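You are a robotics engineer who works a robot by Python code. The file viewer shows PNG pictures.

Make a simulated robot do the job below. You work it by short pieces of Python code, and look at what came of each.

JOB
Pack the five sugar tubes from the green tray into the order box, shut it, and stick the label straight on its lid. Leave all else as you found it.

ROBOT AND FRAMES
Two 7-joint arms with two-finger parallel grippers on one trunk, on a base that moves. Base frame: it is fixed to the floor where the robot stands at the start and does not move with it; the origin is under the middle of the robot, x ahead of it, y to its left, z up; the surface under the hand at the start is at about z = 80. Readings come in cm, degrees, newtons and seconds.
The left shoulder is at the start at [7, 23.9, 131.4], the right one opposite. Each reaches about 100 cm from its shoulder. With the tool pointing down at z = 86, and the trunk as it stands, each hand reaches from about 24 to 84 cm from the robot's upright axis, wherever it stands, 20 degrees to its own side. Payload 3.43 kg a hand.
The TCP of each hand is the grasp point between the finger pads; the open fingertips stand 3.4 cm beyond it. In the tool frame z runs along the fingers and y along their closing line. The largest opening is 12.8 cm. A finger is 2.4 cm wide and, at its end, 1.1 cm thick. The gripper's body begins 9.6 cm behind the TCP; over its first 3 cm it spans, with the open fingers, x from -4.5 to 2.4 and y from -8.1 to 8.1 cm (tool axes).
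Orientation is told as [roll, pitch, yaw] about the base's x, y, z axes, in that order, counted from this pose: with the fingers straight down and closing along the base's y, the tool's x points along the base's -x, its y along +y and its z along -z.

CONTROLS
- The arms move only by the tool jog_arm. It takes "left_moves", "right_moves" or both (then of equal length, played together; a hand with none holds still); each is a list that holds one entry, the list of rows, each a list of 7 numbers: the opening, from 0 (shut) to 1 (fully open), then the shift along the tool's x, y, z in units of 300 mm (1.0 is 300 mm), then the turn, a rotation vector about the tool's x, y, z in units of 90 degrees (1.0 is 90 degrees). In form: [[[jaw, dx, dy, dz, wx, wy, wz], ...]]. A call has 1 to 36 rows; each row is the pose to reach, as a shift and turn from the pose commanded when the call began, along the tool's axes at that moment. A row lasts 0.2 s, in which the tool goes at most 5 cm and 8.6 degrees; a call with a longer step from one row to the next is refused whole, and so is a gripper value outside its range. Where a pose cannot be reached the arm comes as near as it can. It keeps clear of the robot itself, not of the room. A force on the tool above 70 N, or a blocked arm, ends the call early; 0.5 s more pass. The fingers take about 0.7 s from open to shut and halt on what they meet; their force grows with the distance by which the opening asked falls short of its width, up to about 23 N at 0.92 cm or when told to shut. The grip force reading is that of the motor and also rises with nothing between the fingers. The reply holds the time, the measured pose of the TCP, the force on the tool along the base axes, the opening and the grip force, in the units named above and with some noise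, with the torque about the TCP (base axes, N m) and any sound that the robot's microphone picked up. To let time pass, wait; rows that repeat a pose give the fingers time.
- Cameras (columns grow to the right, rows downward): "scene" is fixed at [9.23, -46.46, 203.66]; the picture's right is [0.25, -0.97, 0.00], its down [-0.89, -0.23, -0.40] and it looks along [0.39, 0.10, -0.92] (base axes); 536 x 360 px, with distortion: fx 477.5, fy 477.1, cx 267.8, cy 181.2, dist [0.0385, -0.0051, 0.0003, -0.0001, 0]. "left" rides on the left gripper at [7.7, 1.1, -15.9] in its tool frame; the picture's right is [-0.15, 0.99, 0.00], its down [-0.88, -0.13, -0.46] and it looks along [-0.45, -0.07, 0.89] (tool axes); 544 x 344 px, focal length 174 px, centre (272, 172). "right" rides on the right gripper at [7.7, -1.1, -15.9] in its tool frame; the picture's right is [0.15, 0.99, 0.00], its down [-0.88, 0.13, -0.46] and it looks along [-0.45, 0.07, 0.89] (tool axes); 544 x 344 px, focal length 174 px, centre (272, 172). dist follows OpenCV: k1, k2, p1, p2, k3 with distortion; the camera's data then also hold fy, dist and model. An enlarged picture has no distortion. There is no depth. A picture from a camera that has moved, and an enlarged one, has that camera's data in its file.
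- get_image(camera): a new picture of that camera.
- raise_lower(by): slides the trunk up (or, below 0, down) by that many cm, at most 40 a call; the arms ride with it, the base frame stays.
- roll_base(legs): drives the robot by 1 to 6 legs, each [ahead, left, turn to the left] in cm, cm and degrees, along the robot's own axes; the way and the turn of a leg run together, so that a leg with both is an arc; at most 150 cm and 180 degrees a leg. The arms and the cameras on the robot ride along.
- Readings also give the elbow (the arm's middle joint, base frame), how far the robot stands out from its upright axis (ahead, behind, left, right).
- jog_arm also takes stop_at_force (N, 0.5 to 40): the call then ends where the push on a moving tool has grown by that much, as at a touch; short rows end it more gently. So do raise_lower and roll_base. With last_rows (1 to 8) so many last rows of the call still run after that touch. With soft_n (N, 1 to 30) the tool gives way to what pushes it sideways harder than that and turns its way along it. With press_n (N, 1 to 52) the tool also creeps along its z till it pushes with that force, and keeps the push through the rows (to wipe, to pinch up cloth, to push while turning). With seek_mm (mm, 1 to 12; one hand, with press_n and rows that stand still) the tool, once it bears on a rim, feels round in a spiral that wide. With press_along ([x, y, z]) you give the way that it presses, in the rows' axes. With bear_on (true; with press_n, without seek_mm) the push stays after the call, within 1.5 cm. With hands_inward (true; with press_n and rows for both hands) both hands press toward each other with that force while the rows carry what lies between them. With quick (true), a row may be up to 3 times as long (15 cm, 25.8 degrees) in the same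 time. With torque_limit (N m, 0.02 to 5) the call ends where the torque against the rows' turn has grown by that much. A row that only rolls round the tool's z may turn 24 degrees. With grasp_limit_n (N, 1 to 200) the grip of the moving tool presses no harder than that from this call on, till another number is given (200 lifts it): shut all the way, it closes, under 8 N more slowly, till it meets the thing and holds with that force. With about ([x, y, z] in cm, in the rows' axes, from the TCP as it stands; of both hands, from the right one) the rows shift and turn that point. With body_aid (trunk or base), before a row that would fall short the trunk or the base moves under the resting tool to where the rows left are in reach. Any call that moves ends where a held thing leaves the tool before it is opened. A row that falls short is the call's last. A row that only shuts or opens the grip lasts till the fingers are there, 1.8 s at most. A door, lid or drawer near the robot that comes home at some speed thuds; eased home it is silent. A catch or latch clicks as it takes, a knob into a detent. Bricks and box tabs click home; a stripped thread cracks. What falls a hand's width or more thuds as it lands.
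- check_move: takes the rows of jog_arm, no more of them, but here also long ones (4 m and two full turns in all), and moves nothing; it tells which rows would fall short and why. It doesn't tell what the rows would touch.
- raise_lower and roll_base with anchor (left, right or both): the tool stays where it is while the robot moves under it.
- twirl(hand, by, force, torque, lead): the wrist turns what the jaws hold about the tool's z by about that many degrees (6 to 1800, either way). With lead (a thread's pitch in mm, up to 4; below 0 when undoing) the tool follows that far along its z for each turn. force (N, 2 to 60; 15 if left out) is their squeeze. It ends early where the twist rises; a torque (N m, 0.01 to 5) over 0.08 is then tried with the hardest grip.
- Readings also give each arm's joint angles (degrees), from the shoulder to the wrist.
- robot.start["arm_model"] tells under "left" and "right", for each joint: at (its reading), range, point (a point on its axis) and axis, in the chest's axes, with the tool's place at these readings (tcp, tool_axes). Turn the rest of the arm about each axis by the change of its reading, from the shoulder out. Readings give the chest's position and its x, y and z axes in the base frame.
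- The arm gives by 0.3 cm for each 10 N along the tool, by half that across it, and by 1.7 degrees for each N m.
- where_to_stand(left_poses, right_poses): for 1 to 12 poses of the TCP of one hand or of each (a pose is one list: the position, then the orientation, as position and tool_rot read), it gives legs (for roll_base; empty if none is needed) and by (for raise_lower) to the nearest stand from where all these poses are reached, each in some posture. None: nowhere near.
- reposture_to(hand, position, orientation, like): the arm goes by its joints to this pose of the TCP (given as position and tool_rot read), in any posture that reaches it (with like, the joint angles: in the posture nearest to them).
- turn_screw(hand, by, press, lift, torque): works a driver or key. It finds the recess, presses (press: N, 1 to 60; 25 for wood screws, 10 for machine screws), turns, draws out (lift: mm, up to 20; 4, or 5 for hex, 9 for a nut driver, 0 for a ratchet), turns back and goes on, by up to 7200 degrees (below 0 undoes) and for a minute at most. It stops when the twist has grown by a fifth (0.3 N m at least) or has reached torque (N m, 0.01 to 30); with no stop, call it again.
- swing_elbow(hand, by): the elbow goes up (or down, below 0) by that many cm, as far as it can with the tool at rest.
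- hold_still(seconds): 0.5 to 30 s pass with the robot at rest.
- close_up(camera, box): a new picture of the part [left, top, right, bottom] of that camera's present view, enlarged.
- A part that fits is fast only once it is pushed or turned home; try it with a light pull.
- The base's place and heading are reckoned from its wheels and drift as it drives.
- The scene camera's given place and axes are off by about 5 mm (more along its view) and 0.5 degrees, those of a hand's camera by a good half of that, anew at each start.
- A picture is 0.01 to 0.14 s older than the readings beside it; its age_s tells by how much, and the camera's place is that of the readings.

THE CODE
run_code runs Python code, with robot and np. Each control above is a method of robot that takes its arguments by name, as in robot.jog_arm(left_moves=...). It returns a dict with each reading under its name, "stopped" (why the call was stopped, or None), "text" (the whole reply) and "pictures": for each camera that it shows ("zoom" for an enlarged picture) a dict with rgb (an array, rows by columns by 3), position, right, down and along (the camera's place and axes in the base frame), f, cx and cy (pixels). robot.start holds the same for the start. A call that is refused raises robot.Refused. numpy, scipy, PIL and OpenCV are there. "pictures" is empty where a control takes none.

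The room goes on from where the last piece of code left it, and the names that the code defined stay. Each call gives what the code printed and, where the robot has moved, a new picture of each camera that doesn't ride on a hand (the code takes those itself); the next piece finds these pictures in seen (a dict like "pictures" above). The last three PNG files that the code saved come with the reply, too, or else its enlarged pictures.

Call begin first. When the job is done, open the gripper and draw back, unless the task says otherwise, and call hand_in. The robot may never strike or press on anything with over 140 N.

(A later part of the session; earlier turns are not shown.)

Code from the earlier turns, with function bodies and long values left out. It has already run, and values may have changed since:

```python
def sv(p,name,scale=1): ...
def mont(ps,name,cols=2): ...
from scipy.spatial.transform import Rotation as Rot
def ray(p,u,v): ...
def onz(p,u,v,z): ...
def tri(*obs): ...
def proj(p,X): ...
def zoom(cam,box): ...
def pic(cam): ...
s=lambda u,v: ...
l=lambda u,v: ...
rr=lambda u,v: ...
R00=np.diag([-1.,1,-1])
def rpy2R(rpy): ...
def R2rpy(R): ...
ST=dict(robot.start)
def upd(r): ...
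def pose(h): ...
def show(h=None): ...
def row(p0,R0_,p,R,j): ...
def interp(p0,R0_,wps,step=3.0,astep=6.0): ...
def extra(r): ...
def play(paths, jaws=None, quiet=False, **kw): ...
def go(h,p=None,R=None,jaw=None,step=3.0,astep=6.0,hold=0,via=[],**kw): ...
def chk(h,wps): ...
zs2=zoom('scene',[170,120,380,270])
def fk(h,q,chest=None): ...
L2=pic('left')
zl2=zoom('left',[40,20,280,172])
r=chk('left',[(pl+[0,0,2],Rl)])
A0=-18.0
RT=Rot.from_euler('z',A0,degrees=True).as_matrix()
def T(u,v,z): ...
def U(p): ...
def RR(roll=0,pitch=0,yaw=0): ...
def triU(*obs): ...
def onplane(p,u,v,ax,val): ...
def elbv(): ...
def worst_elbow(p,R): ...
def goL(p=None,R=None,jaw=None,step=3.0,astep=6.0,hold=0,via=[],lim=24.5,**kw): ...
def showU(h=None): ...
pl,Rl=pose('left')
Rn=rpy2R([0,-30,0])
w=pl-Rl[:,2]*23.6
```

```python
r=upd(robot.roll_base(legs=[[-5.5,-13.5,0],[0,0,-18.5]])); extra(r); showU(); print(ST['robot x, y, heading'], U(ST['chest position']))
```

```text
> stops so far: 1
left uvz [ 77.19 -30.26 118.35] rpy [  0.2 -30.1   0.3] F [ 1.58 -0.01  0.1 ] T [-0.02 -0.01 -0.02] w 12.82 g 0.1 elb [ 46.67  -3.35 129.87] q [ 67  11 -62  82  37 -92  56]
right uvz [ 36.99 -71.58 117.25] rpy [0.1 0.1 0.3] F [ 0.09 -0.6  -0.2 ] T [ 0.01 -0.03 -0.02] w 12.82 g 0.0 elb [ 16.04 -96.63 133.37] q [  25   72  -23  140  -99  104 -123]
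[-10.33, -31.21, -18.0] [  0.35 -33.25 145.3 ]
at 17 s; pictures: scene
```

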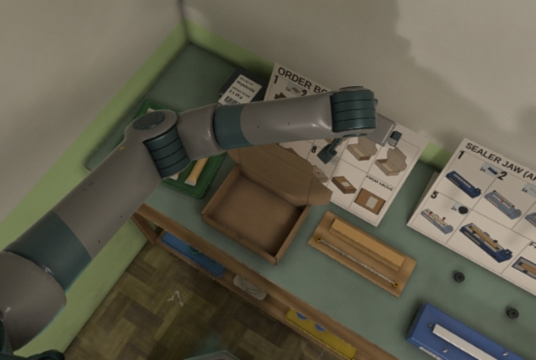

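```python
goL(T(54,-18,118),RR(0,-10,0)); showU('left')
V=[]
goL(T(53,-18,108),RR(0,0,0),hold=1); showU('left'); V.append(pic('left'))
goL(T(53,-3,108),RR(0,0,0),hold=1); showU('left'); V.append(pic('left'))
goL(T(62,12,104),RR(0,0,0),hold=1); showU('left'); V.append(pic('left'))
for i,n in enumerate('abc'): sv(V[i],n,2)
```

```text
left uvz [ 54.04 -17.73 117.93] rpy [-0.2 -9.9  0.1] F [-0.25  0.44 -0.1 ] T [-0.01  0.03  0.01] w 12.82 g 0.1 elb [ 41.32  14.58 133.84] q [  71   37  -72  121   70 -101   79]
left uvz [ 53.32 -17.96 108.2 ] rpy [ 0.1 -0.2 -0.1] F [-0.29 -0.73 -0.5 ] T [-0.02  0.05  0.03] w 12.82 g 0.1 elb [ 39.88  13.67 128.8 ] q [ 63  35 -75 112  69 -97  73]
left uvz [ 52.86  -2.98 107.97] rpy [ 0.1 -0.2 -0.1] F [ 0.31 -0.63 -0.3 ] T [ 0.01  0.   -0.01] w 12.82 g 0.1 elb [ 31.65  23.59 132.22] q [ 60  53 -72 113  71 -90  57]
left uvz [ 61.91  11.89 103.84] rpy [-0.2  0.3 -0.2] F [ 0.19  0.06 -0.3 ] T [-0.01 -0.   -0.05] w 12.82 g 0.1 elb [ 30.67  24.71 132.83] q [ 61  55 -72  84  75 -82  27]
at 26 s; pictures: scene, a.png, b.png, c.png
```

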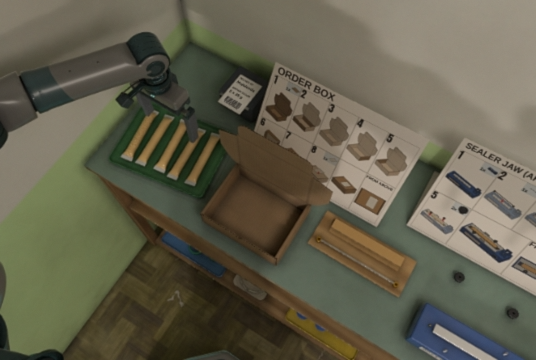

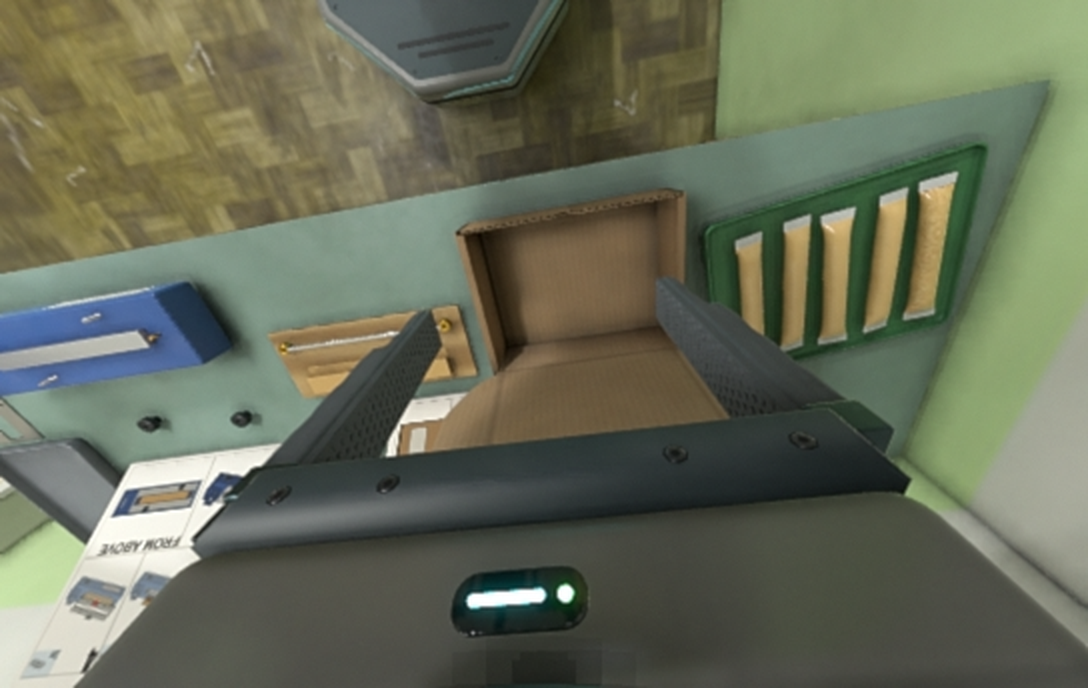

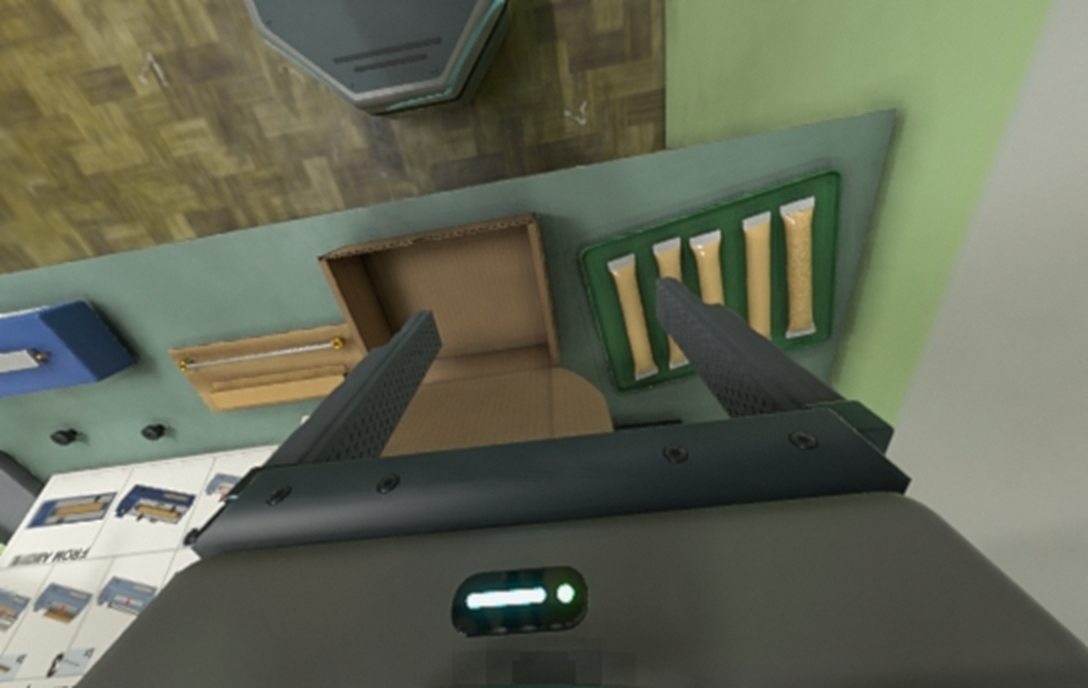

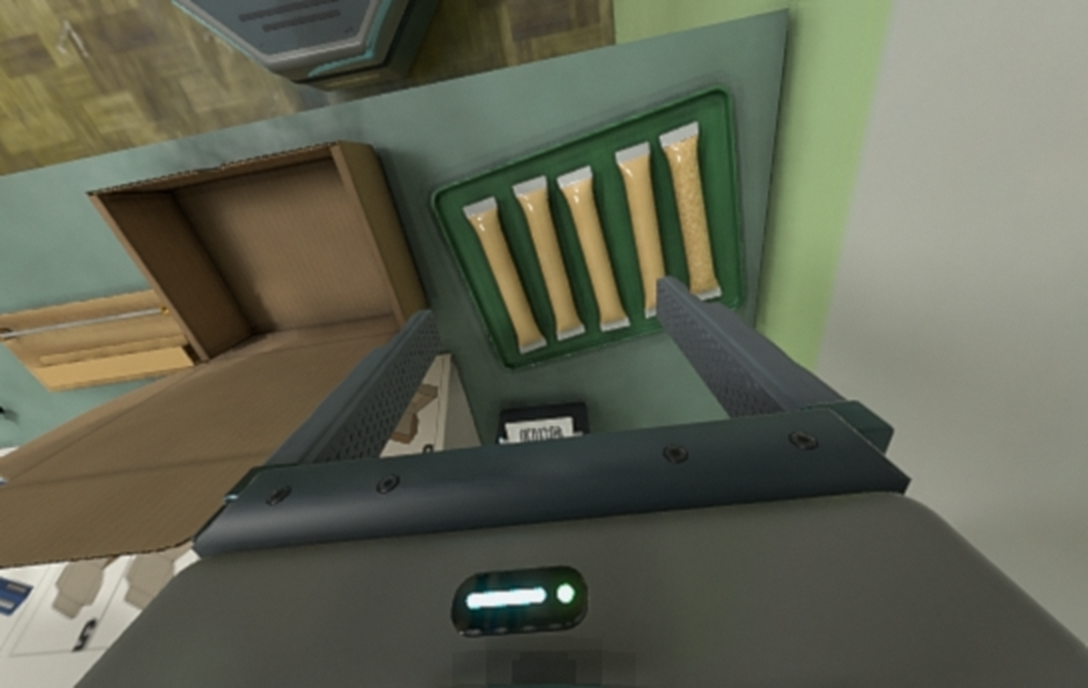

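```python
a=lambda u,v:(V[0],u/2,v/2); b=lambda u,v:(V[1],u/2,v/2); c=lambda u,v:(V[2],u/2,v/2)
near=[[(748,240),(621,262),(480,206)],[(797,223),(666,246),(529,186)],[(838,216),(705,238),(575,176)],[(893,197),(757,219),(633,152)],[(938,181),(797,206),(679,132)]]
for n in near: print('near',*triU(a(*n[0]),b(*n[1]),c(*n[2])))
print('far1',*triU(b(646,374),c(532,346)))
print('far5',*triU(a(918,314),b(801,332),c(706,294)))
for n in [(532,346),(570,332),(614,325),(657,311),(706,294)]: print(U(onz(V[2],n[0]/2,n[1]/2,81.3)))
print('FR',*triU(a(456,234),b(318,258),c(86,193)))
print('FL',*triU(a(686,190),b(535,213),c(348,141)))
print('BR',*triU(a(493,374),c(200,363)))
print('floor FR',*triU(a(480,236),b(364,256),c(172,190)))
print('floor BR',*triU(a(506,347),c(254,334)))
print('tablecorner',*triU(a(1050,81),b(896,110),c(789,9)))
print('tray c',*triU(a(983,147),b(837,173),c(724,91)))
print('tray c2',*triU(a(708,227),b(583,250),c(436,192)))
```

```text
near [56.81  5.95 81.91] [0.05, 0.16, 0.13]
near [55.67 11.21 82.11] [0.09, 0.15, 0.07]
near [55.5  15.75 82.03] [0.02, 0.1, 0.11]
near [54.28 21.43 82.01] [0.06, 0.06, 0.09]
near [53.33 25.54 82.3 ] [0.08, 0.19, 0.14]
far1 [73.1   8.58 82.28] [0.11, 0.11]
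far5 [69.71 29.04 81.99] [0.05, 0.17, 0.18]
[73.47  8.51 81.3 ]
[72.27 13.38 81.3 ]
[72.13 18.7  81.3 ]
[71.08 23.81 81.3 ]
[69.81 29.37 81.3 ]
FR [ 50.32 -26.62  86.91] [0.05, 0.06, 0.07]
FL [49.67 -3.11 85.86] [0.15, 0.25, 0.14]
BR [ 67.26 -26.4   87.31] [0.04, 0.04]
floor FR [ 51.38 -25.05  81.09] [0.54, 0.45, 0.82]
floor BR [ 67.09 -25.35  80.72] [0.05, 0.05]
tablecorner [45.59 35.08 80.64] [0.11, 0.16, 0.05]
tray c [50.68 29.65 81.7 ] [0.08, 0.14, 0.08]
tray c2 [54.89  1.63 80.88] [0.1, 0.21, 0.12]
at 26 s; pictures: none, as the robot has not moved
```

```python
zt=zoom('left',[205,35,385,190]); sv(zt,'a',2)
zg=zoom('scene',[95,25,230,135]); sv(zg,'b',2)
zg2=zoom('right',[272,100,544,272]); sv(pic('right'),'c',2)
```

```text
at 26 s; pictures: a.png, b.png, c.png
```

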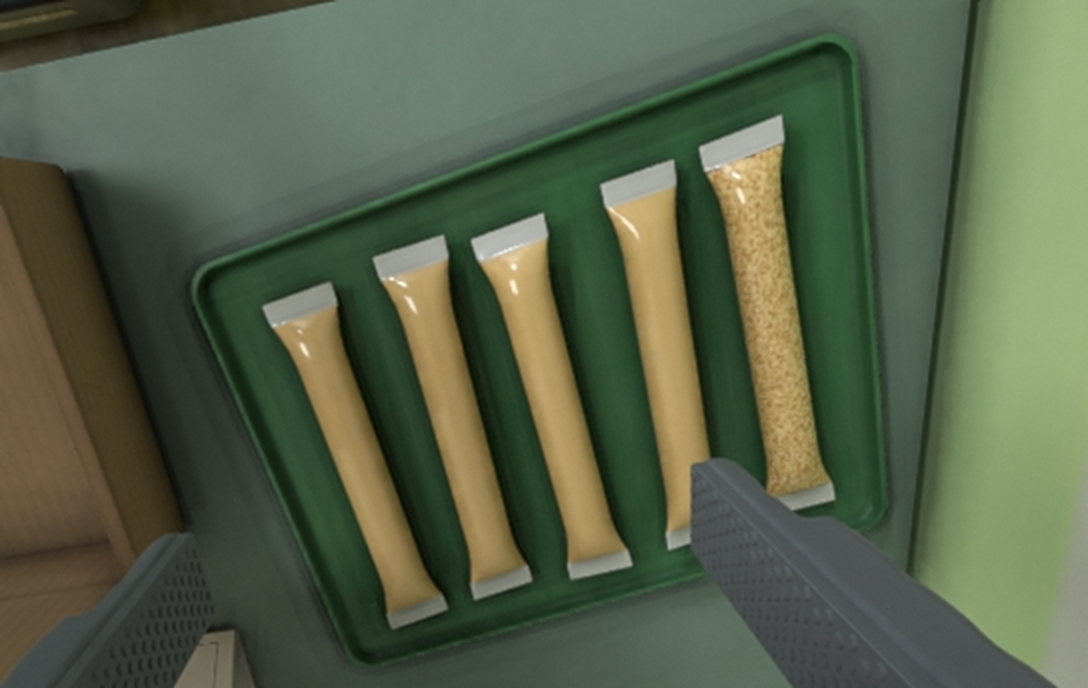

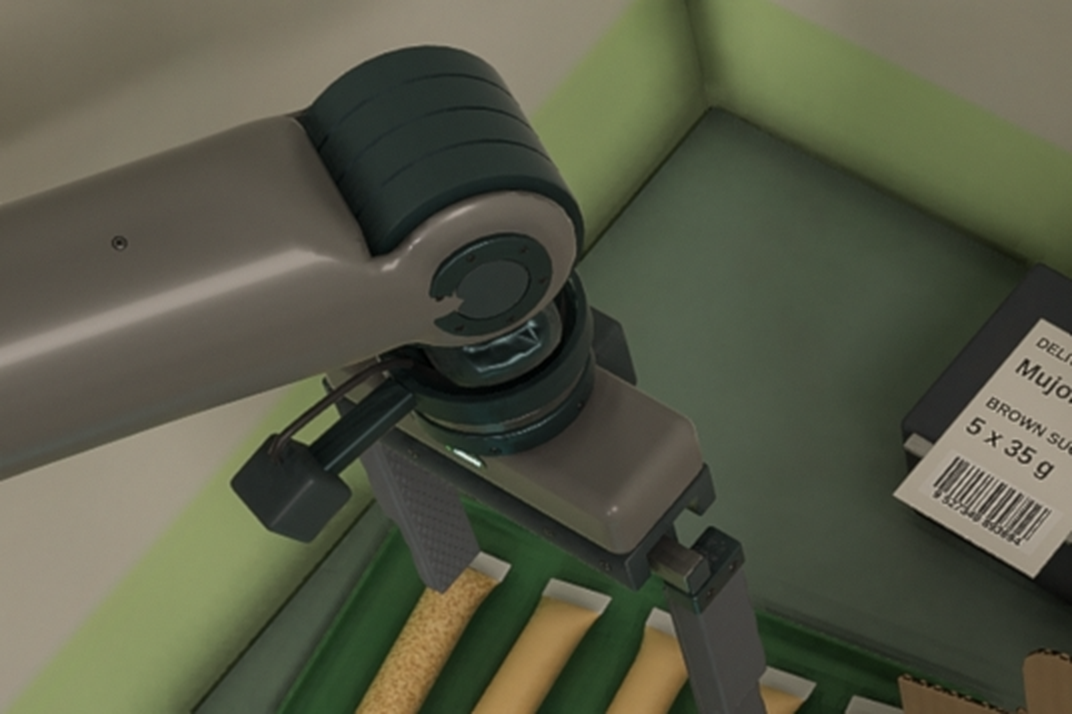

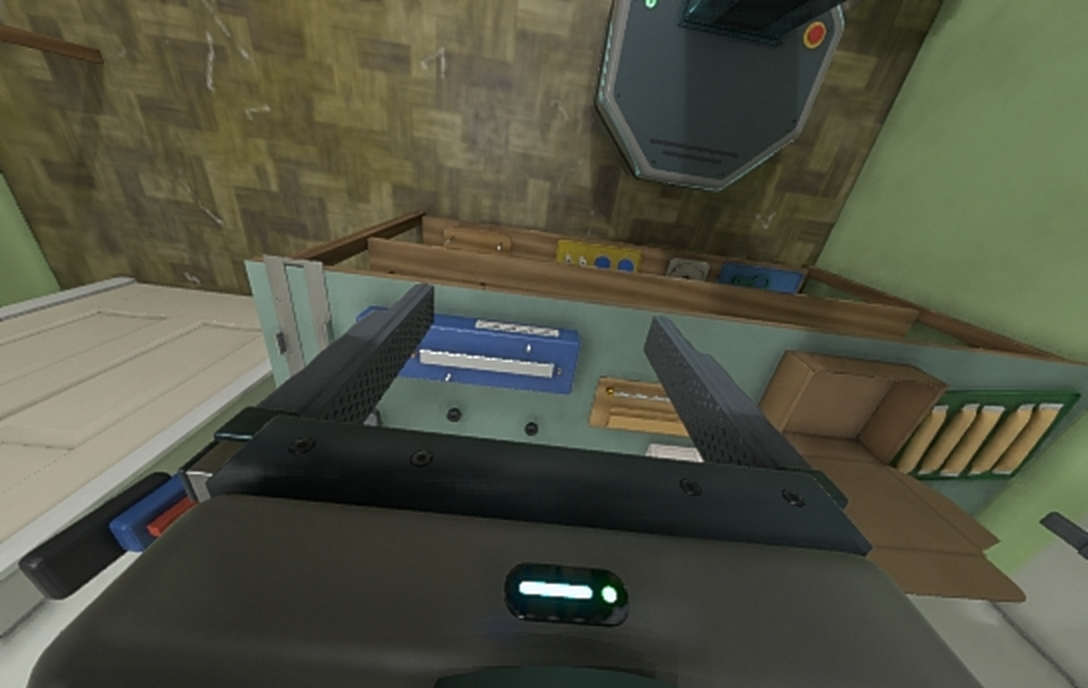

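```python
g=lambda u,v,z=81.9:U(onz(zt,u/2,v/2,z))
ends=[((262,308),(331,282),(391,629),(447,608)),((373,258),(443,236),(473,599),(531,581)),((471,241),(543,213),(570,579),(632,565)),((600,186),(675,160),(668,549),(730,532)),((699,148),(783,115),(775,514),(835,499))]
TUB=[]
for e in ends:
    P=[g(*x) for x in e]; n=(P[0]+P[1])/2; f=(P[2]+P[3])/2; d=f-n
    TUB.append(((n+f)/2,np.degrees(np.arctan2(d[1],d[0]))))
    print((n+f)/2,'len',np.linalg.norm(d).round(2),'ang',round(TUB[-1][1],1),'endw',np.linalg.norm(P[0]-P[1]).round(2))
print('dia',np.linalg.norm(g(528,410)-g(577,398)))
pl,Rl=pose('left')
def totool(p,u,v,ax,val,h='left'):
    pp,R=pose(h); o,d=ray(p,u,v); o=R.T@(o-pp); d=R.T@d; return o+d*(val-o[ax])/d[ax]
for uv in [(195,548),(908,488),(833,408),(270,470)]: print(totool(V[2],uv[0]/2,uv[1]/2,0,2.4))
for uv in [(431,311),(441,345),(657,283),(657,318),(670,277)]: print('tip',totool(V[2],uv[0]/2,uv[1]/2,2,3.4))
def RG(yaw,roll=0,pitch=0): return RT@Rot.from_euler('ZXY',[yaw,roll,pitch],degrees=True).as_matrix()@R00
c,ang=TUB[0]; R=RG(ang,0,-22)
goL(T(*c)-R[:,2]*(2.6+8),R,jaw=0.34,hold=2); showU('left')
p=pic('left'); sv(p,'a',2); sv(zoom('scene',[110,60,290,210]),'b',2)
```

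```text
[64.97  7.31 81.9 ] len 17.41 ang 9.3 endw 3.41
[63.85 12.34 81.9 ] len 17.46 ang 7.2 endw 3.24
[63.64 17.22 81.9 ] len 17.45 ang 10.3 endw 3.3
[62.51 22.67 81.9 ] len 17.53 ang 8.4 endw 3.23
[61.53 27.5  81.9 ] len 17.51 ang 11.9 endw 3.49
dia 2.3944792443340446
[  2.4   -6.27 -11.7 ]
[  2.4    6.11 -11.9 ]
[ 2.4   6.39 -9.91]
[ 2.4  -6.16 -9.85]
tip [ 1.16 -6.6   3.4 ]
tip [-1.11 -6.65  3.4 ]
tip [0.93 6.57 3.4 ]
tip [-1.24  6.57  3.4 ]
tip [1.17 7.29 3.4 ]
left uvz [61.22  6.79 91.68] rpy [ -0.  -22.1   9.7] F [ 0.22 -0.03 -0.4 ] T [ 0.02 -0.02 -0.01] w 4.36 g 0.0 elb [ 26.71  23.84 125.83] q [ 44  54 -73  94  42 -58  59]
at 28 s; pictures: scene, a.png, b.png
```

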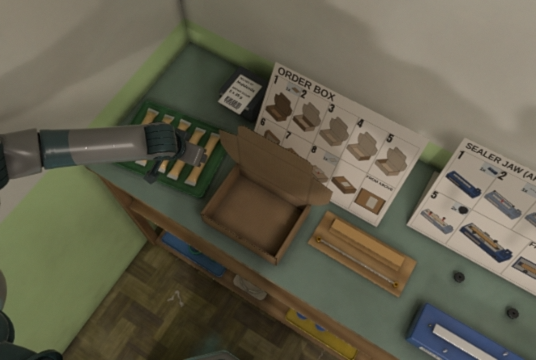

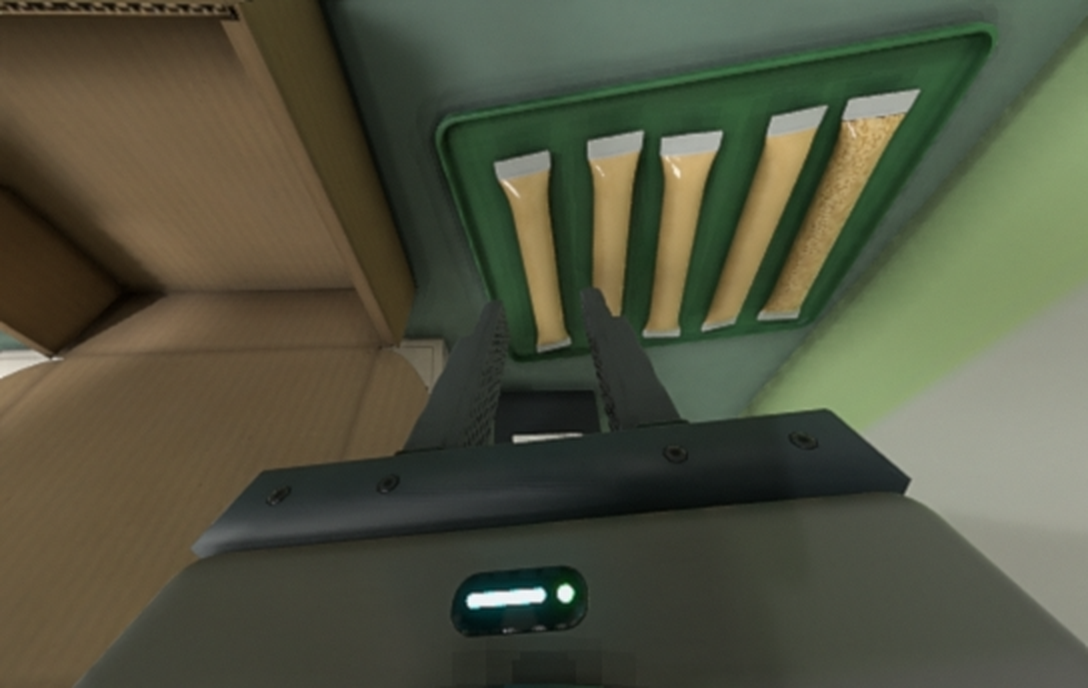

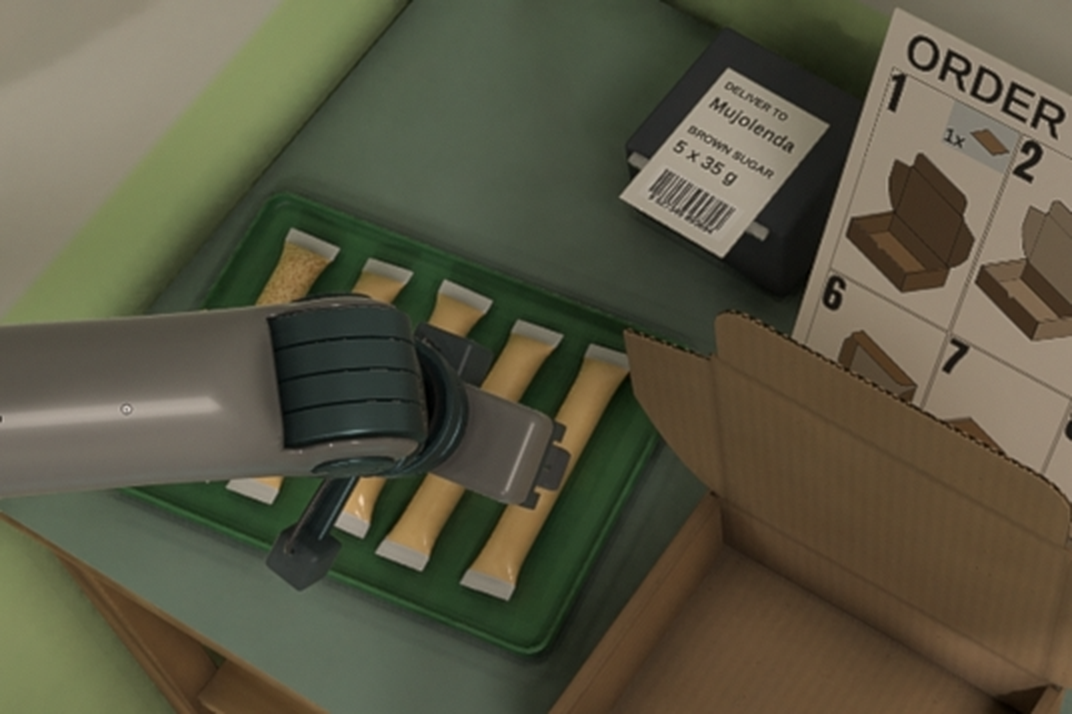

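```python
c,ang=TUB[0]; R=RG(ang,0,-22)
goL(T(*c)-R[:,2]*(2.9+2),R,step=2); 
r=goL(T(*c)-R[:,2]*2.8,R,step=0.5,stop_at_force=4); showU('left')
r=go('left',jaw=0.0,hold=1,grasp_limit_n=8); showU('left')
p,R=pose('left')
goL(p+T(-3,0,8),R,step=1.5,hold=2); showU('left')
sv(pic('left'),'a',2); sv(zoom('scene',[110,60,290,210]),'b',2)
```

```text
left uvz [63.95  6.93 84.4 ] rpy [  0.  -22.1   9.2] F [ 0.03 -0.41 -1.  ] T [-0.01 -0.01  0.  ] w 4.36 g 0.1 elb [ 29.17  20.08 122.24] q [ 43  46 -75  79  42 -50  55]
  > left joints allow a turn about the tool's z of: [270.0, -200.0]
  > stops so far: 1
left uvz [63.95  7.   84.44] rpy [  0.1 -21.8   9. ] F [-0.06  0.51 -0.6 ] T [-0.03 -0.02 -0.02] w 2.28 g 7.2 elb [ 29.03  20.12 122.3 ] q [ 43  46 -75  79  42 -50  54]
left uvz [61.11  6.91 91.87] rpy [  0.3 -22.    9. ] F [ 0.81 -1.21  0.4 ] T [0.01 0.   0.  ] w 0.01 g 5.3 elb [ 26.42  23.93 126.19] q [ 45  54 -74  95  42 -58  59]
STOPPED stopped in row 8 (left hand): the held thing left the tool; the commanded pose is now the measured one
at 35 s; pictures: scene, a.png, b.png
```

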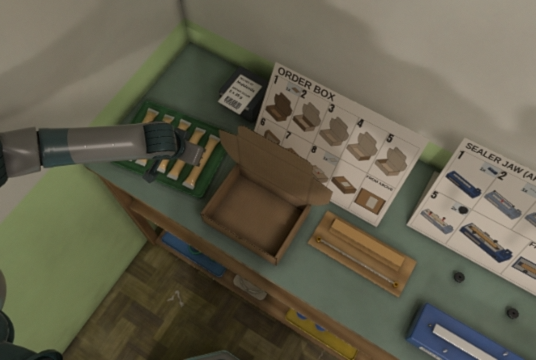

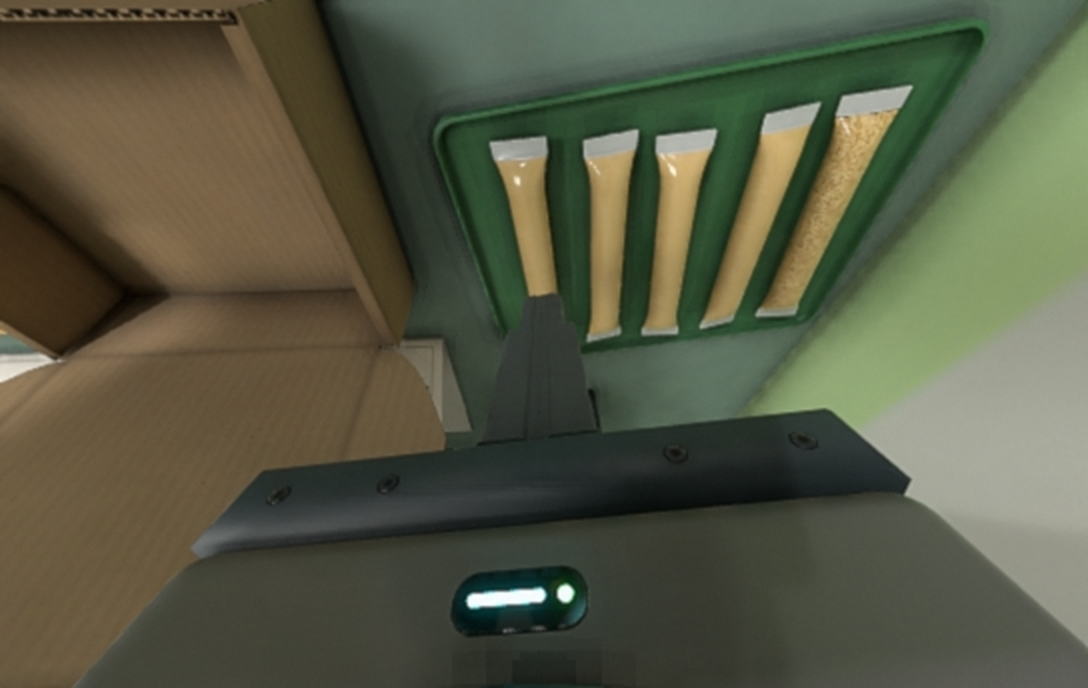

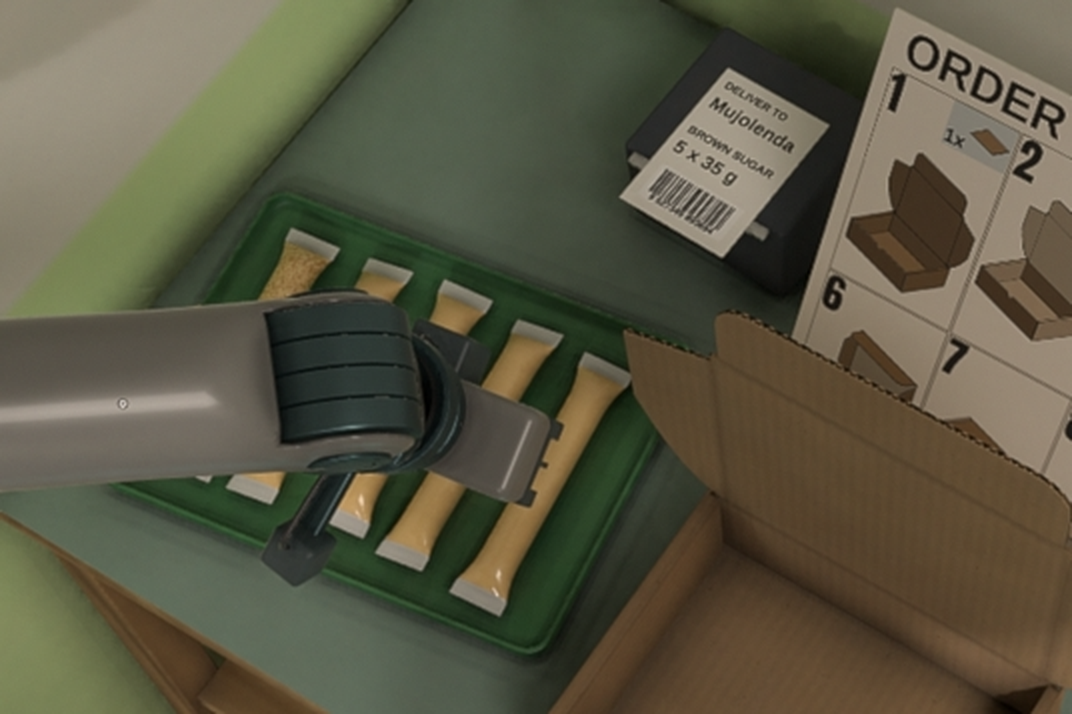

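```python
go('left',jaw=0.34,hold=3,quiet=True)
zt2=zoom('left',[215,40,465,198]); sv(zt2,'a',2)
showU('left')
```

```text
left uvz [61.27  7.08 92.03] rpy [  0.4 -21.9   9. ] F [ 0.26  0.5  -0.4 ] T [0.02 0.01 0.02] w 4.32 g 0.1 elb [ 26.42  23.93 126.19] q [ 45  54 -74  95  42 -59  59]
at 36 s; pictures: scene, a.png
```

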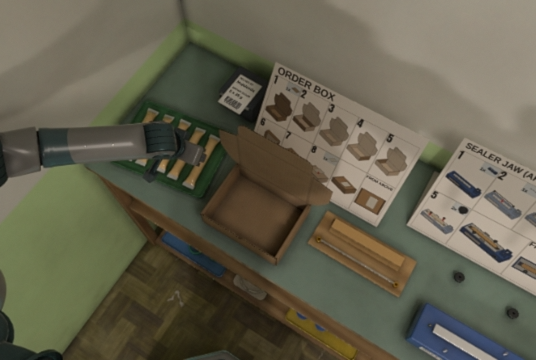

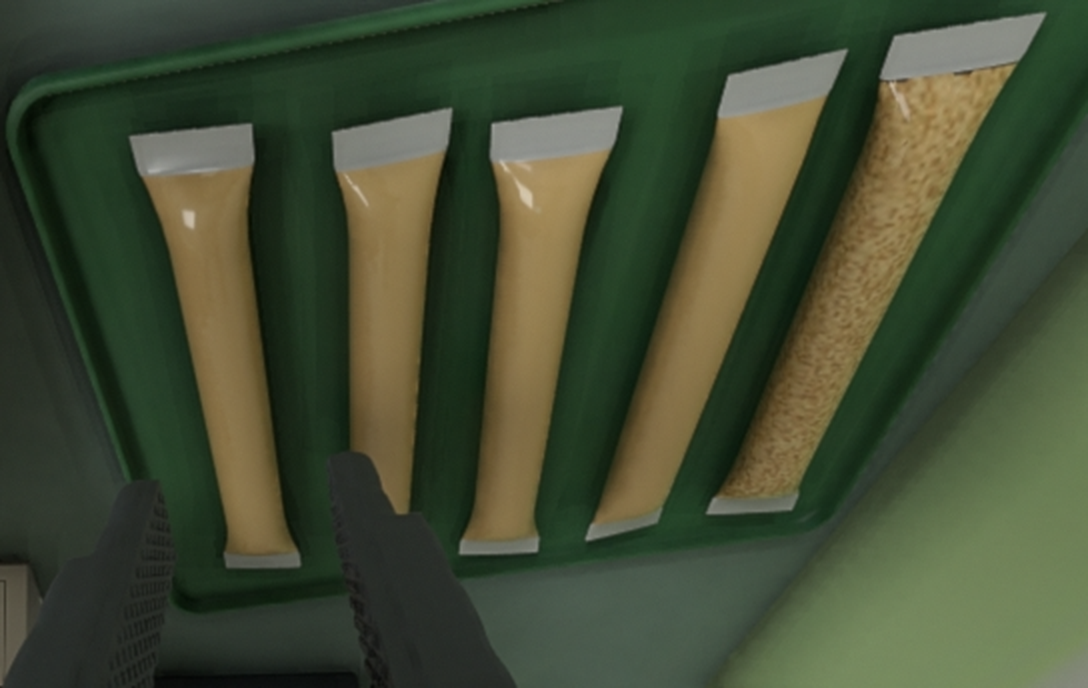

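```python
for e,f in [(ends[2],((490,123),(623,106),(459,554),(537,553))),(ends[4],((894,35),(1047,13),(706,515),(796,510)))]:
    for x,y in zip(e,f): print(*triU((zt,x[0]/2,x[1]/2),(zt2,y[0]/2,y[1]/2)))
P=[U(onz(zt2,u/2,v/2,81.7)) for u,v in [(129,136),(252,124),(225,568),(301,567)]]
n=(P[0]+P[1])/2; f=(P[2]+P[3])/2; d=f-n; c=(n+f)/2; ang=np.degrees(np.arctan2(d[1],d[0])); print(c,ang,np.linalg.norm(d))
R=RG(ang,0,-12)
goL(T(*c)-R[:,2]*(2.9+3),R,step=1.5); showU('left')
r=goL(T(*c)-R[:,2]*1.0,R,step=0.3,stop_at_force=3); showU('left')
p,R=pose('left'); print('lowest corner',min((p+R@[s_*1.2,0,3.4])[2] for s_ in(-1,1)))
sv(pic('left'),'a',2); sv(zoom('scene',[110,60,290,210]),'b',2)
```

```text
[55.35 14.09 81.36] [0.05, 0.05]
[54.71 17.29 82.08] [0.05, 0.05]
[72.5  17.19 81.62] [0.05, 0.05]
[71.91 20.39 82.22] [0.01, 0.01]
[53.24 24.12 81.53] [0.06, 0.06]
[52.61 27.36 82.08] [0.04, 0.04]
[70.61 27.93 81.36] [0.14, 0.14]
[69.66 30.66 82.33] [0.1, 0.1]
[64.13  7.24 81.7 ] 8.372813531336515 17.677166055818383
left uvz [62.65  7.01 87.48] rpy [  0.1 -12.3   8.6] F [ 0.09 -0.29  0.  ] T [0.01 0.03 0.  ] w 4.32 g 0.0 elb [ 29.75  20.6  124.46] q [ 47  47 -75  80  55 -59  46]
left uvz [63.62  7.01 84.04] rpy [ -0.1 -11.6   8.2] F [-1.2   0.77  0.5 ] T [0.   0.03 0.  ] w 4.32 g 0.1 elb [ 31.04  18.44 122.85] q [ 46  44 -75  72  56 -56  41]
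STOPPED stopped in row 15 (left hand): the force on the tool changed by as much as was asked; the commanded pose now lies on the row's line, as far along as the tool got
lowest corner 80.46815571871244
at 41 s; pictures: scene, a.png, b.png
```

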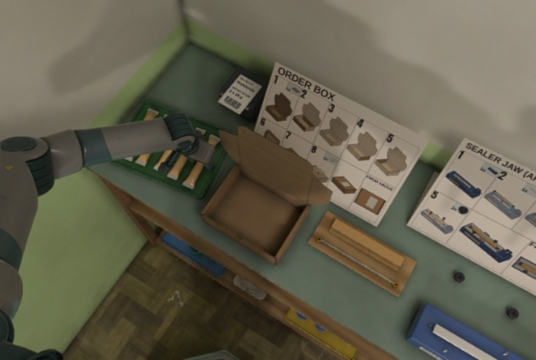

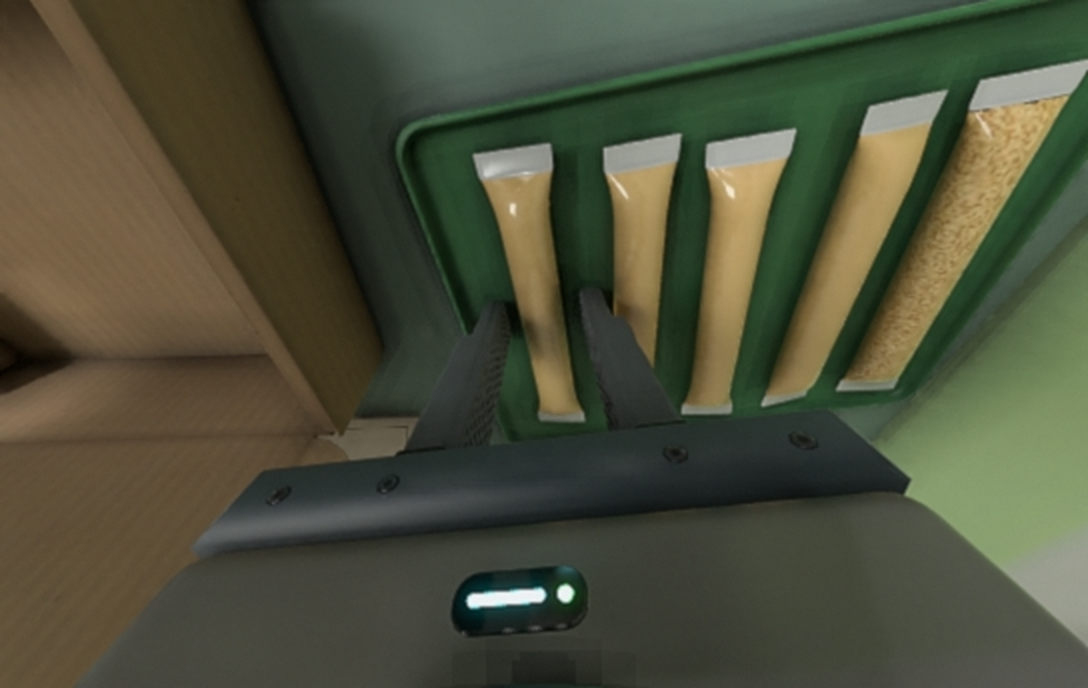

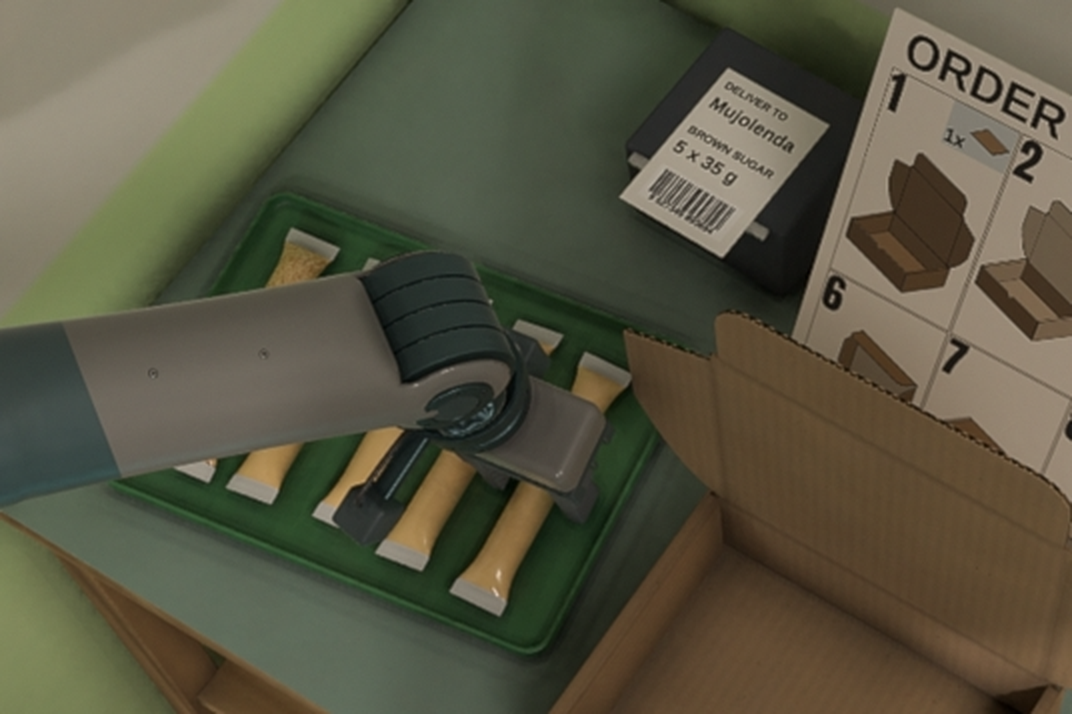

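```python
p,R=pose('left')
go('left',p+[0,0,0.05],R,quiet=True)
r=go('left',jaw=0.0,hold=1,grasp_limit_n=10,quiet=True); showU('left')
p,R=pose('left')
goL(p+T(0,0,2),R,step=0.7,hold=2); showU('left')
r=upd(robot.hold_still(seconds=2)); showU('left')
sv(pic('left'),'a',2)
```

```text
left uvz [63.65  6.99 84.07] rpy [ -0.4 -12.    8.2] F [ 0.72 -0.61  0.2 ] T [0.01 0.01 0.02] w 2.26 g 9.7 elb [ 30.8   18.9  122.77] q [ 46  44 -74  72  56 -56  41]
left uvz [63.6   7.04 86.08] rpy [ -0.4 -12.    8.2] F [-0.69  0.2   0.  ] T [-0.02 -0.06  0.03] w 2.26 g 8.8 elb [ 30.53  19.32 123.51] q [ 46  45 -74  75  56 -58  42]
left uvz [63.61  7.02 86.07] rpy [ -0.4 -12.    8.2] F [ 0.03  0.22 -0.7 ] T [ 0.01  0.   -0.01] w 2.26 g 8.6 elb [ 30.74  19.61 123.66] q [ 46  45 -74  75  56 -58  42]
at 47 s; pictures: scene, a.png
```

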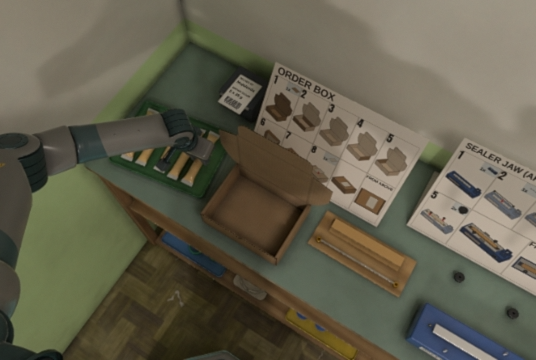

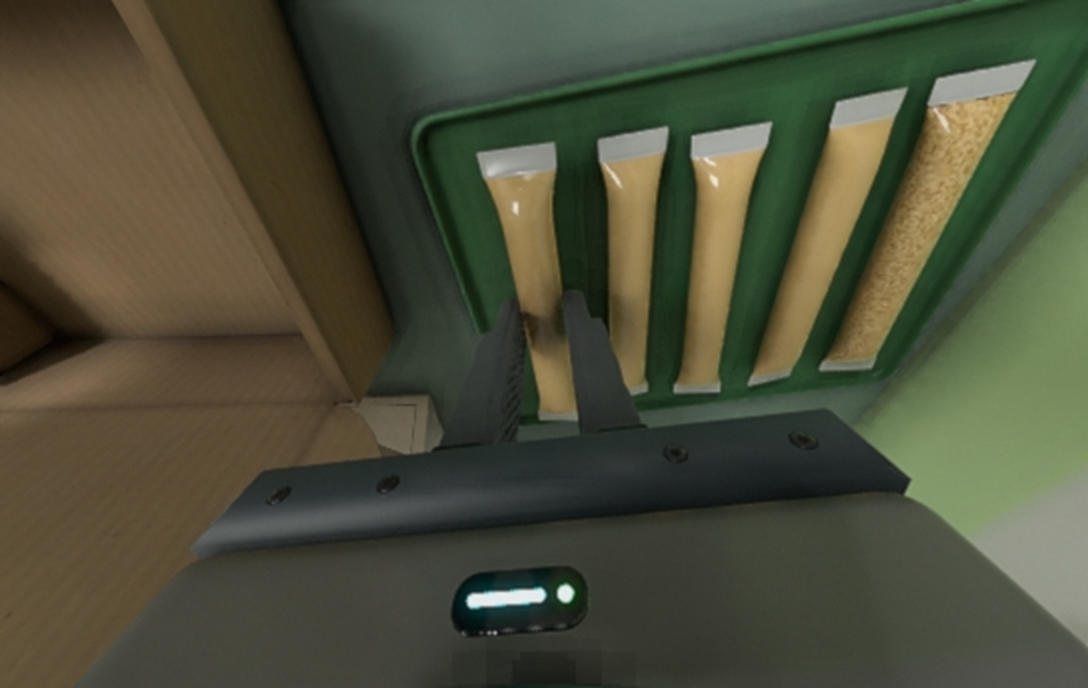

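```python
OFF=2.5
def TP(c,R): return (T(*c)-R[:,2]*OFF,R)
R1=RG(0,8,-12); R2=RG(-45,10,-12); R3=RG(-90,24,-12)
goL(*TP((60,7,89.5),RG(8,6,-12)),step=2); showU('left')
goL(*TP((56,-5,91),R1),step=2.5); showU('left')
goL(*TP((57,-15,91),R3),via=[TP((55,-12,91),R2)],step=2.5); showU('left')
goL(*TP((62.5,-15,87),R3),step=2,hold=2); showU('left')
P1=pic('left'); sv(P1,'a',2); sv(zoom('scene',[170,100,350,280]),'b',2)
```

```text
left uvz [59.51  6.83 91.86] rpy [  6.2 -11.9   6.8] F [-0.22  0.67 -0.4 ] T [-0.02  0.02  0.  ] w 2.26 g 8.6 elb [ 28.95  22.63 126.19] q [ 48  51 -75  92  49 -70  53]
left uvz [55.38 -5.5  93.38] rpy [  8.2 -11.4  -1.7] F [-0.73 -0.03 -0.3 ] T [ 0.03 -0.01 -0.01] w 2.26 g 8.5 elb [ 31.84  18.6  124.09] q [ 49  44 -79 105  43 -82  62]
left uvz [ 56.14 -14.41  93.29] rpy [ 25.1 -10.8 -94.9] F [-0.29 -0.09 -0.3 ] T [-0.02 -0.02  0.  ] w 2.26 g 9.0 elb [ 34.03  19.32 127.75] q [ 59  45 -99 110  32 -52  -8]
left uvz [ 61.54 -14.65  89.2 ] rpy [ 24.1 -11.  -94.8] F [-0.13  0.06 -0.3 ] T [ 0.   -0.01 -0.01] w 2.26 g 8.5 elb [ 36.26  15.66 126.66] q [  60   39 -101   95   39  -44  -14]
at 55 s; pictures: scene, a.png, b.png
```

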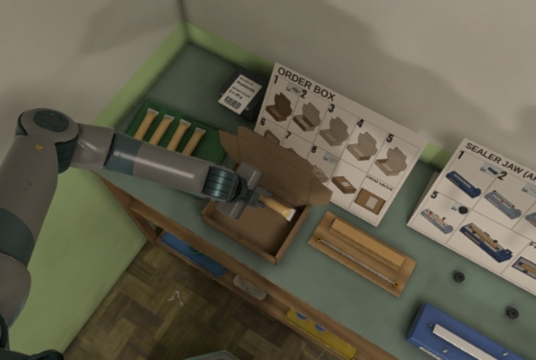

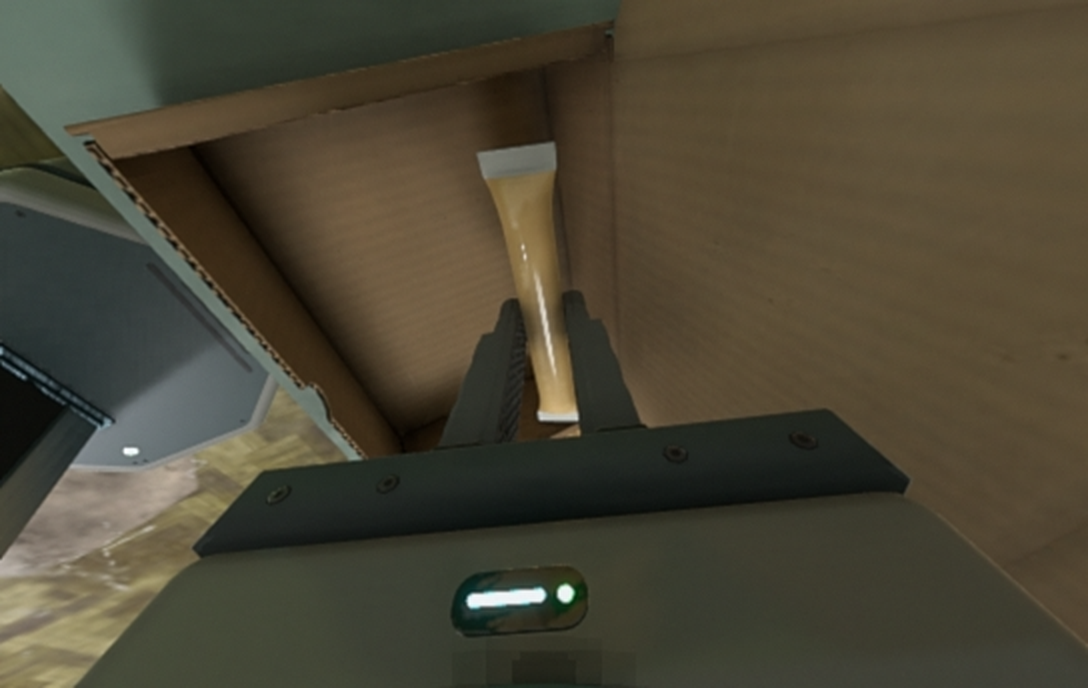

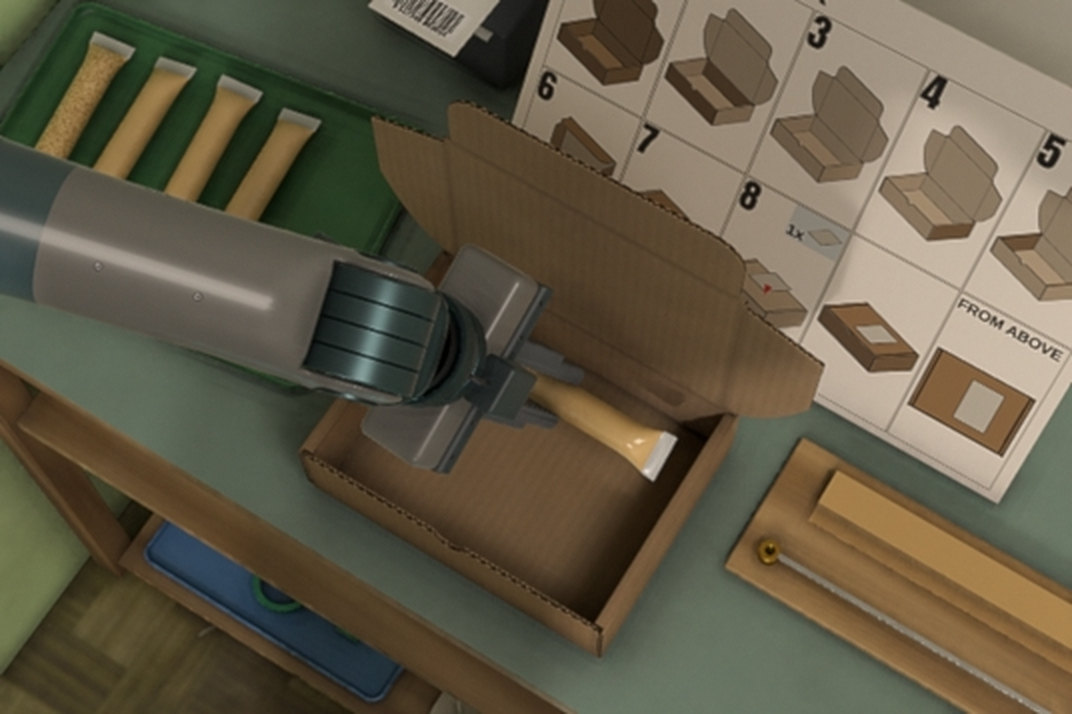

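```python
for n,uv in dict(FLout=(64,127),FLin=(113,160),BLin=(609,56),BLout=(611,20),tubeEnd=(516,147)).items(): print(n,U(onz(P1,uv[0]/2,uv[1]/2,86.5 if n!='tubeEnd' else 87)))
print('FL out',*triU((P1,32,63.5),(V[0],686/2,190/2),(V[1],535/2,213/2)))
print('floor FL',U(onz(P1,190/2,146/2,80.45)),'floor BL',U(onz(P1,543/2,69/2,80.45)),U(onz(P1,403/2,436/2,80.45)))
goL(*TP((63.9,-15,84.5),R3),step=1)
r=goL(*TP((63.9,-15,82.7),R3),step=0.4,stop_at_force=3); showU('left')
go('left',jaw=0.235,hold=3,quiet=True); showU('left')
sv(pic('left'),'a',2)
p,R=pose('left')
goL(p-R[:,2]*8,R,step=1.5,hold=1); showU('left')
sv(pic('left'),'b',2); sv(zoom('scene',[170,100,350,280]),'c',2)
```

```text
FLout [49.55 -3.37 86.5 ]
FLin [49.97 -4.29 86.5 ]
BLin [67.4  -4.08 86.5 ]
BLout [67.52 -2.97 86.5 ]
tubeEnd [62.44 -6.43 87.  ]
FL out [49.54 -3.29 86.56] [0.09, 0.12, 0.14]
floor FL [50.1  -4.51 80.45] floor BL [67.14 -4.2  80.45] [ 50.87 -25.84  80.45]
left uvz [ 62.92 -14.53  84.89] rpy [ 24.4 -10.6 -94.4] F [ 0.42  0.66 -0.4 ] T [ 0.01  0.01 -0.02] w 2.26 g 8.5 elb [ 36.89  13.62 124.29] q [  56   36 -101   86   38  -40  -16]
left uvz [ 63.05 -14.53  84.83] rpy [ 24.2 -10.6 -94.3] F [ 0.66 -0.1   0.6 ] T [ 0.01 -0.01 -0.01] w 3.04 g 0.1 elb [ 36.89  13.62 124.29] q [  56   36 -101   86   38  -40  -16]
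left uvz [ 59.71 -12.75  92.22] rpy [ 24.2 -10.5 -94.4] F [ 0.22 -0.35  0.3 ] T [-0.01  0.03  0.  ] w 3.04 g 0.1 elb [ 34.97  18.42 128.46] q [  61   44 -100  102   38  -47  -13]
at 61 s; pictures: scene, a.png, b.png, c.png
```

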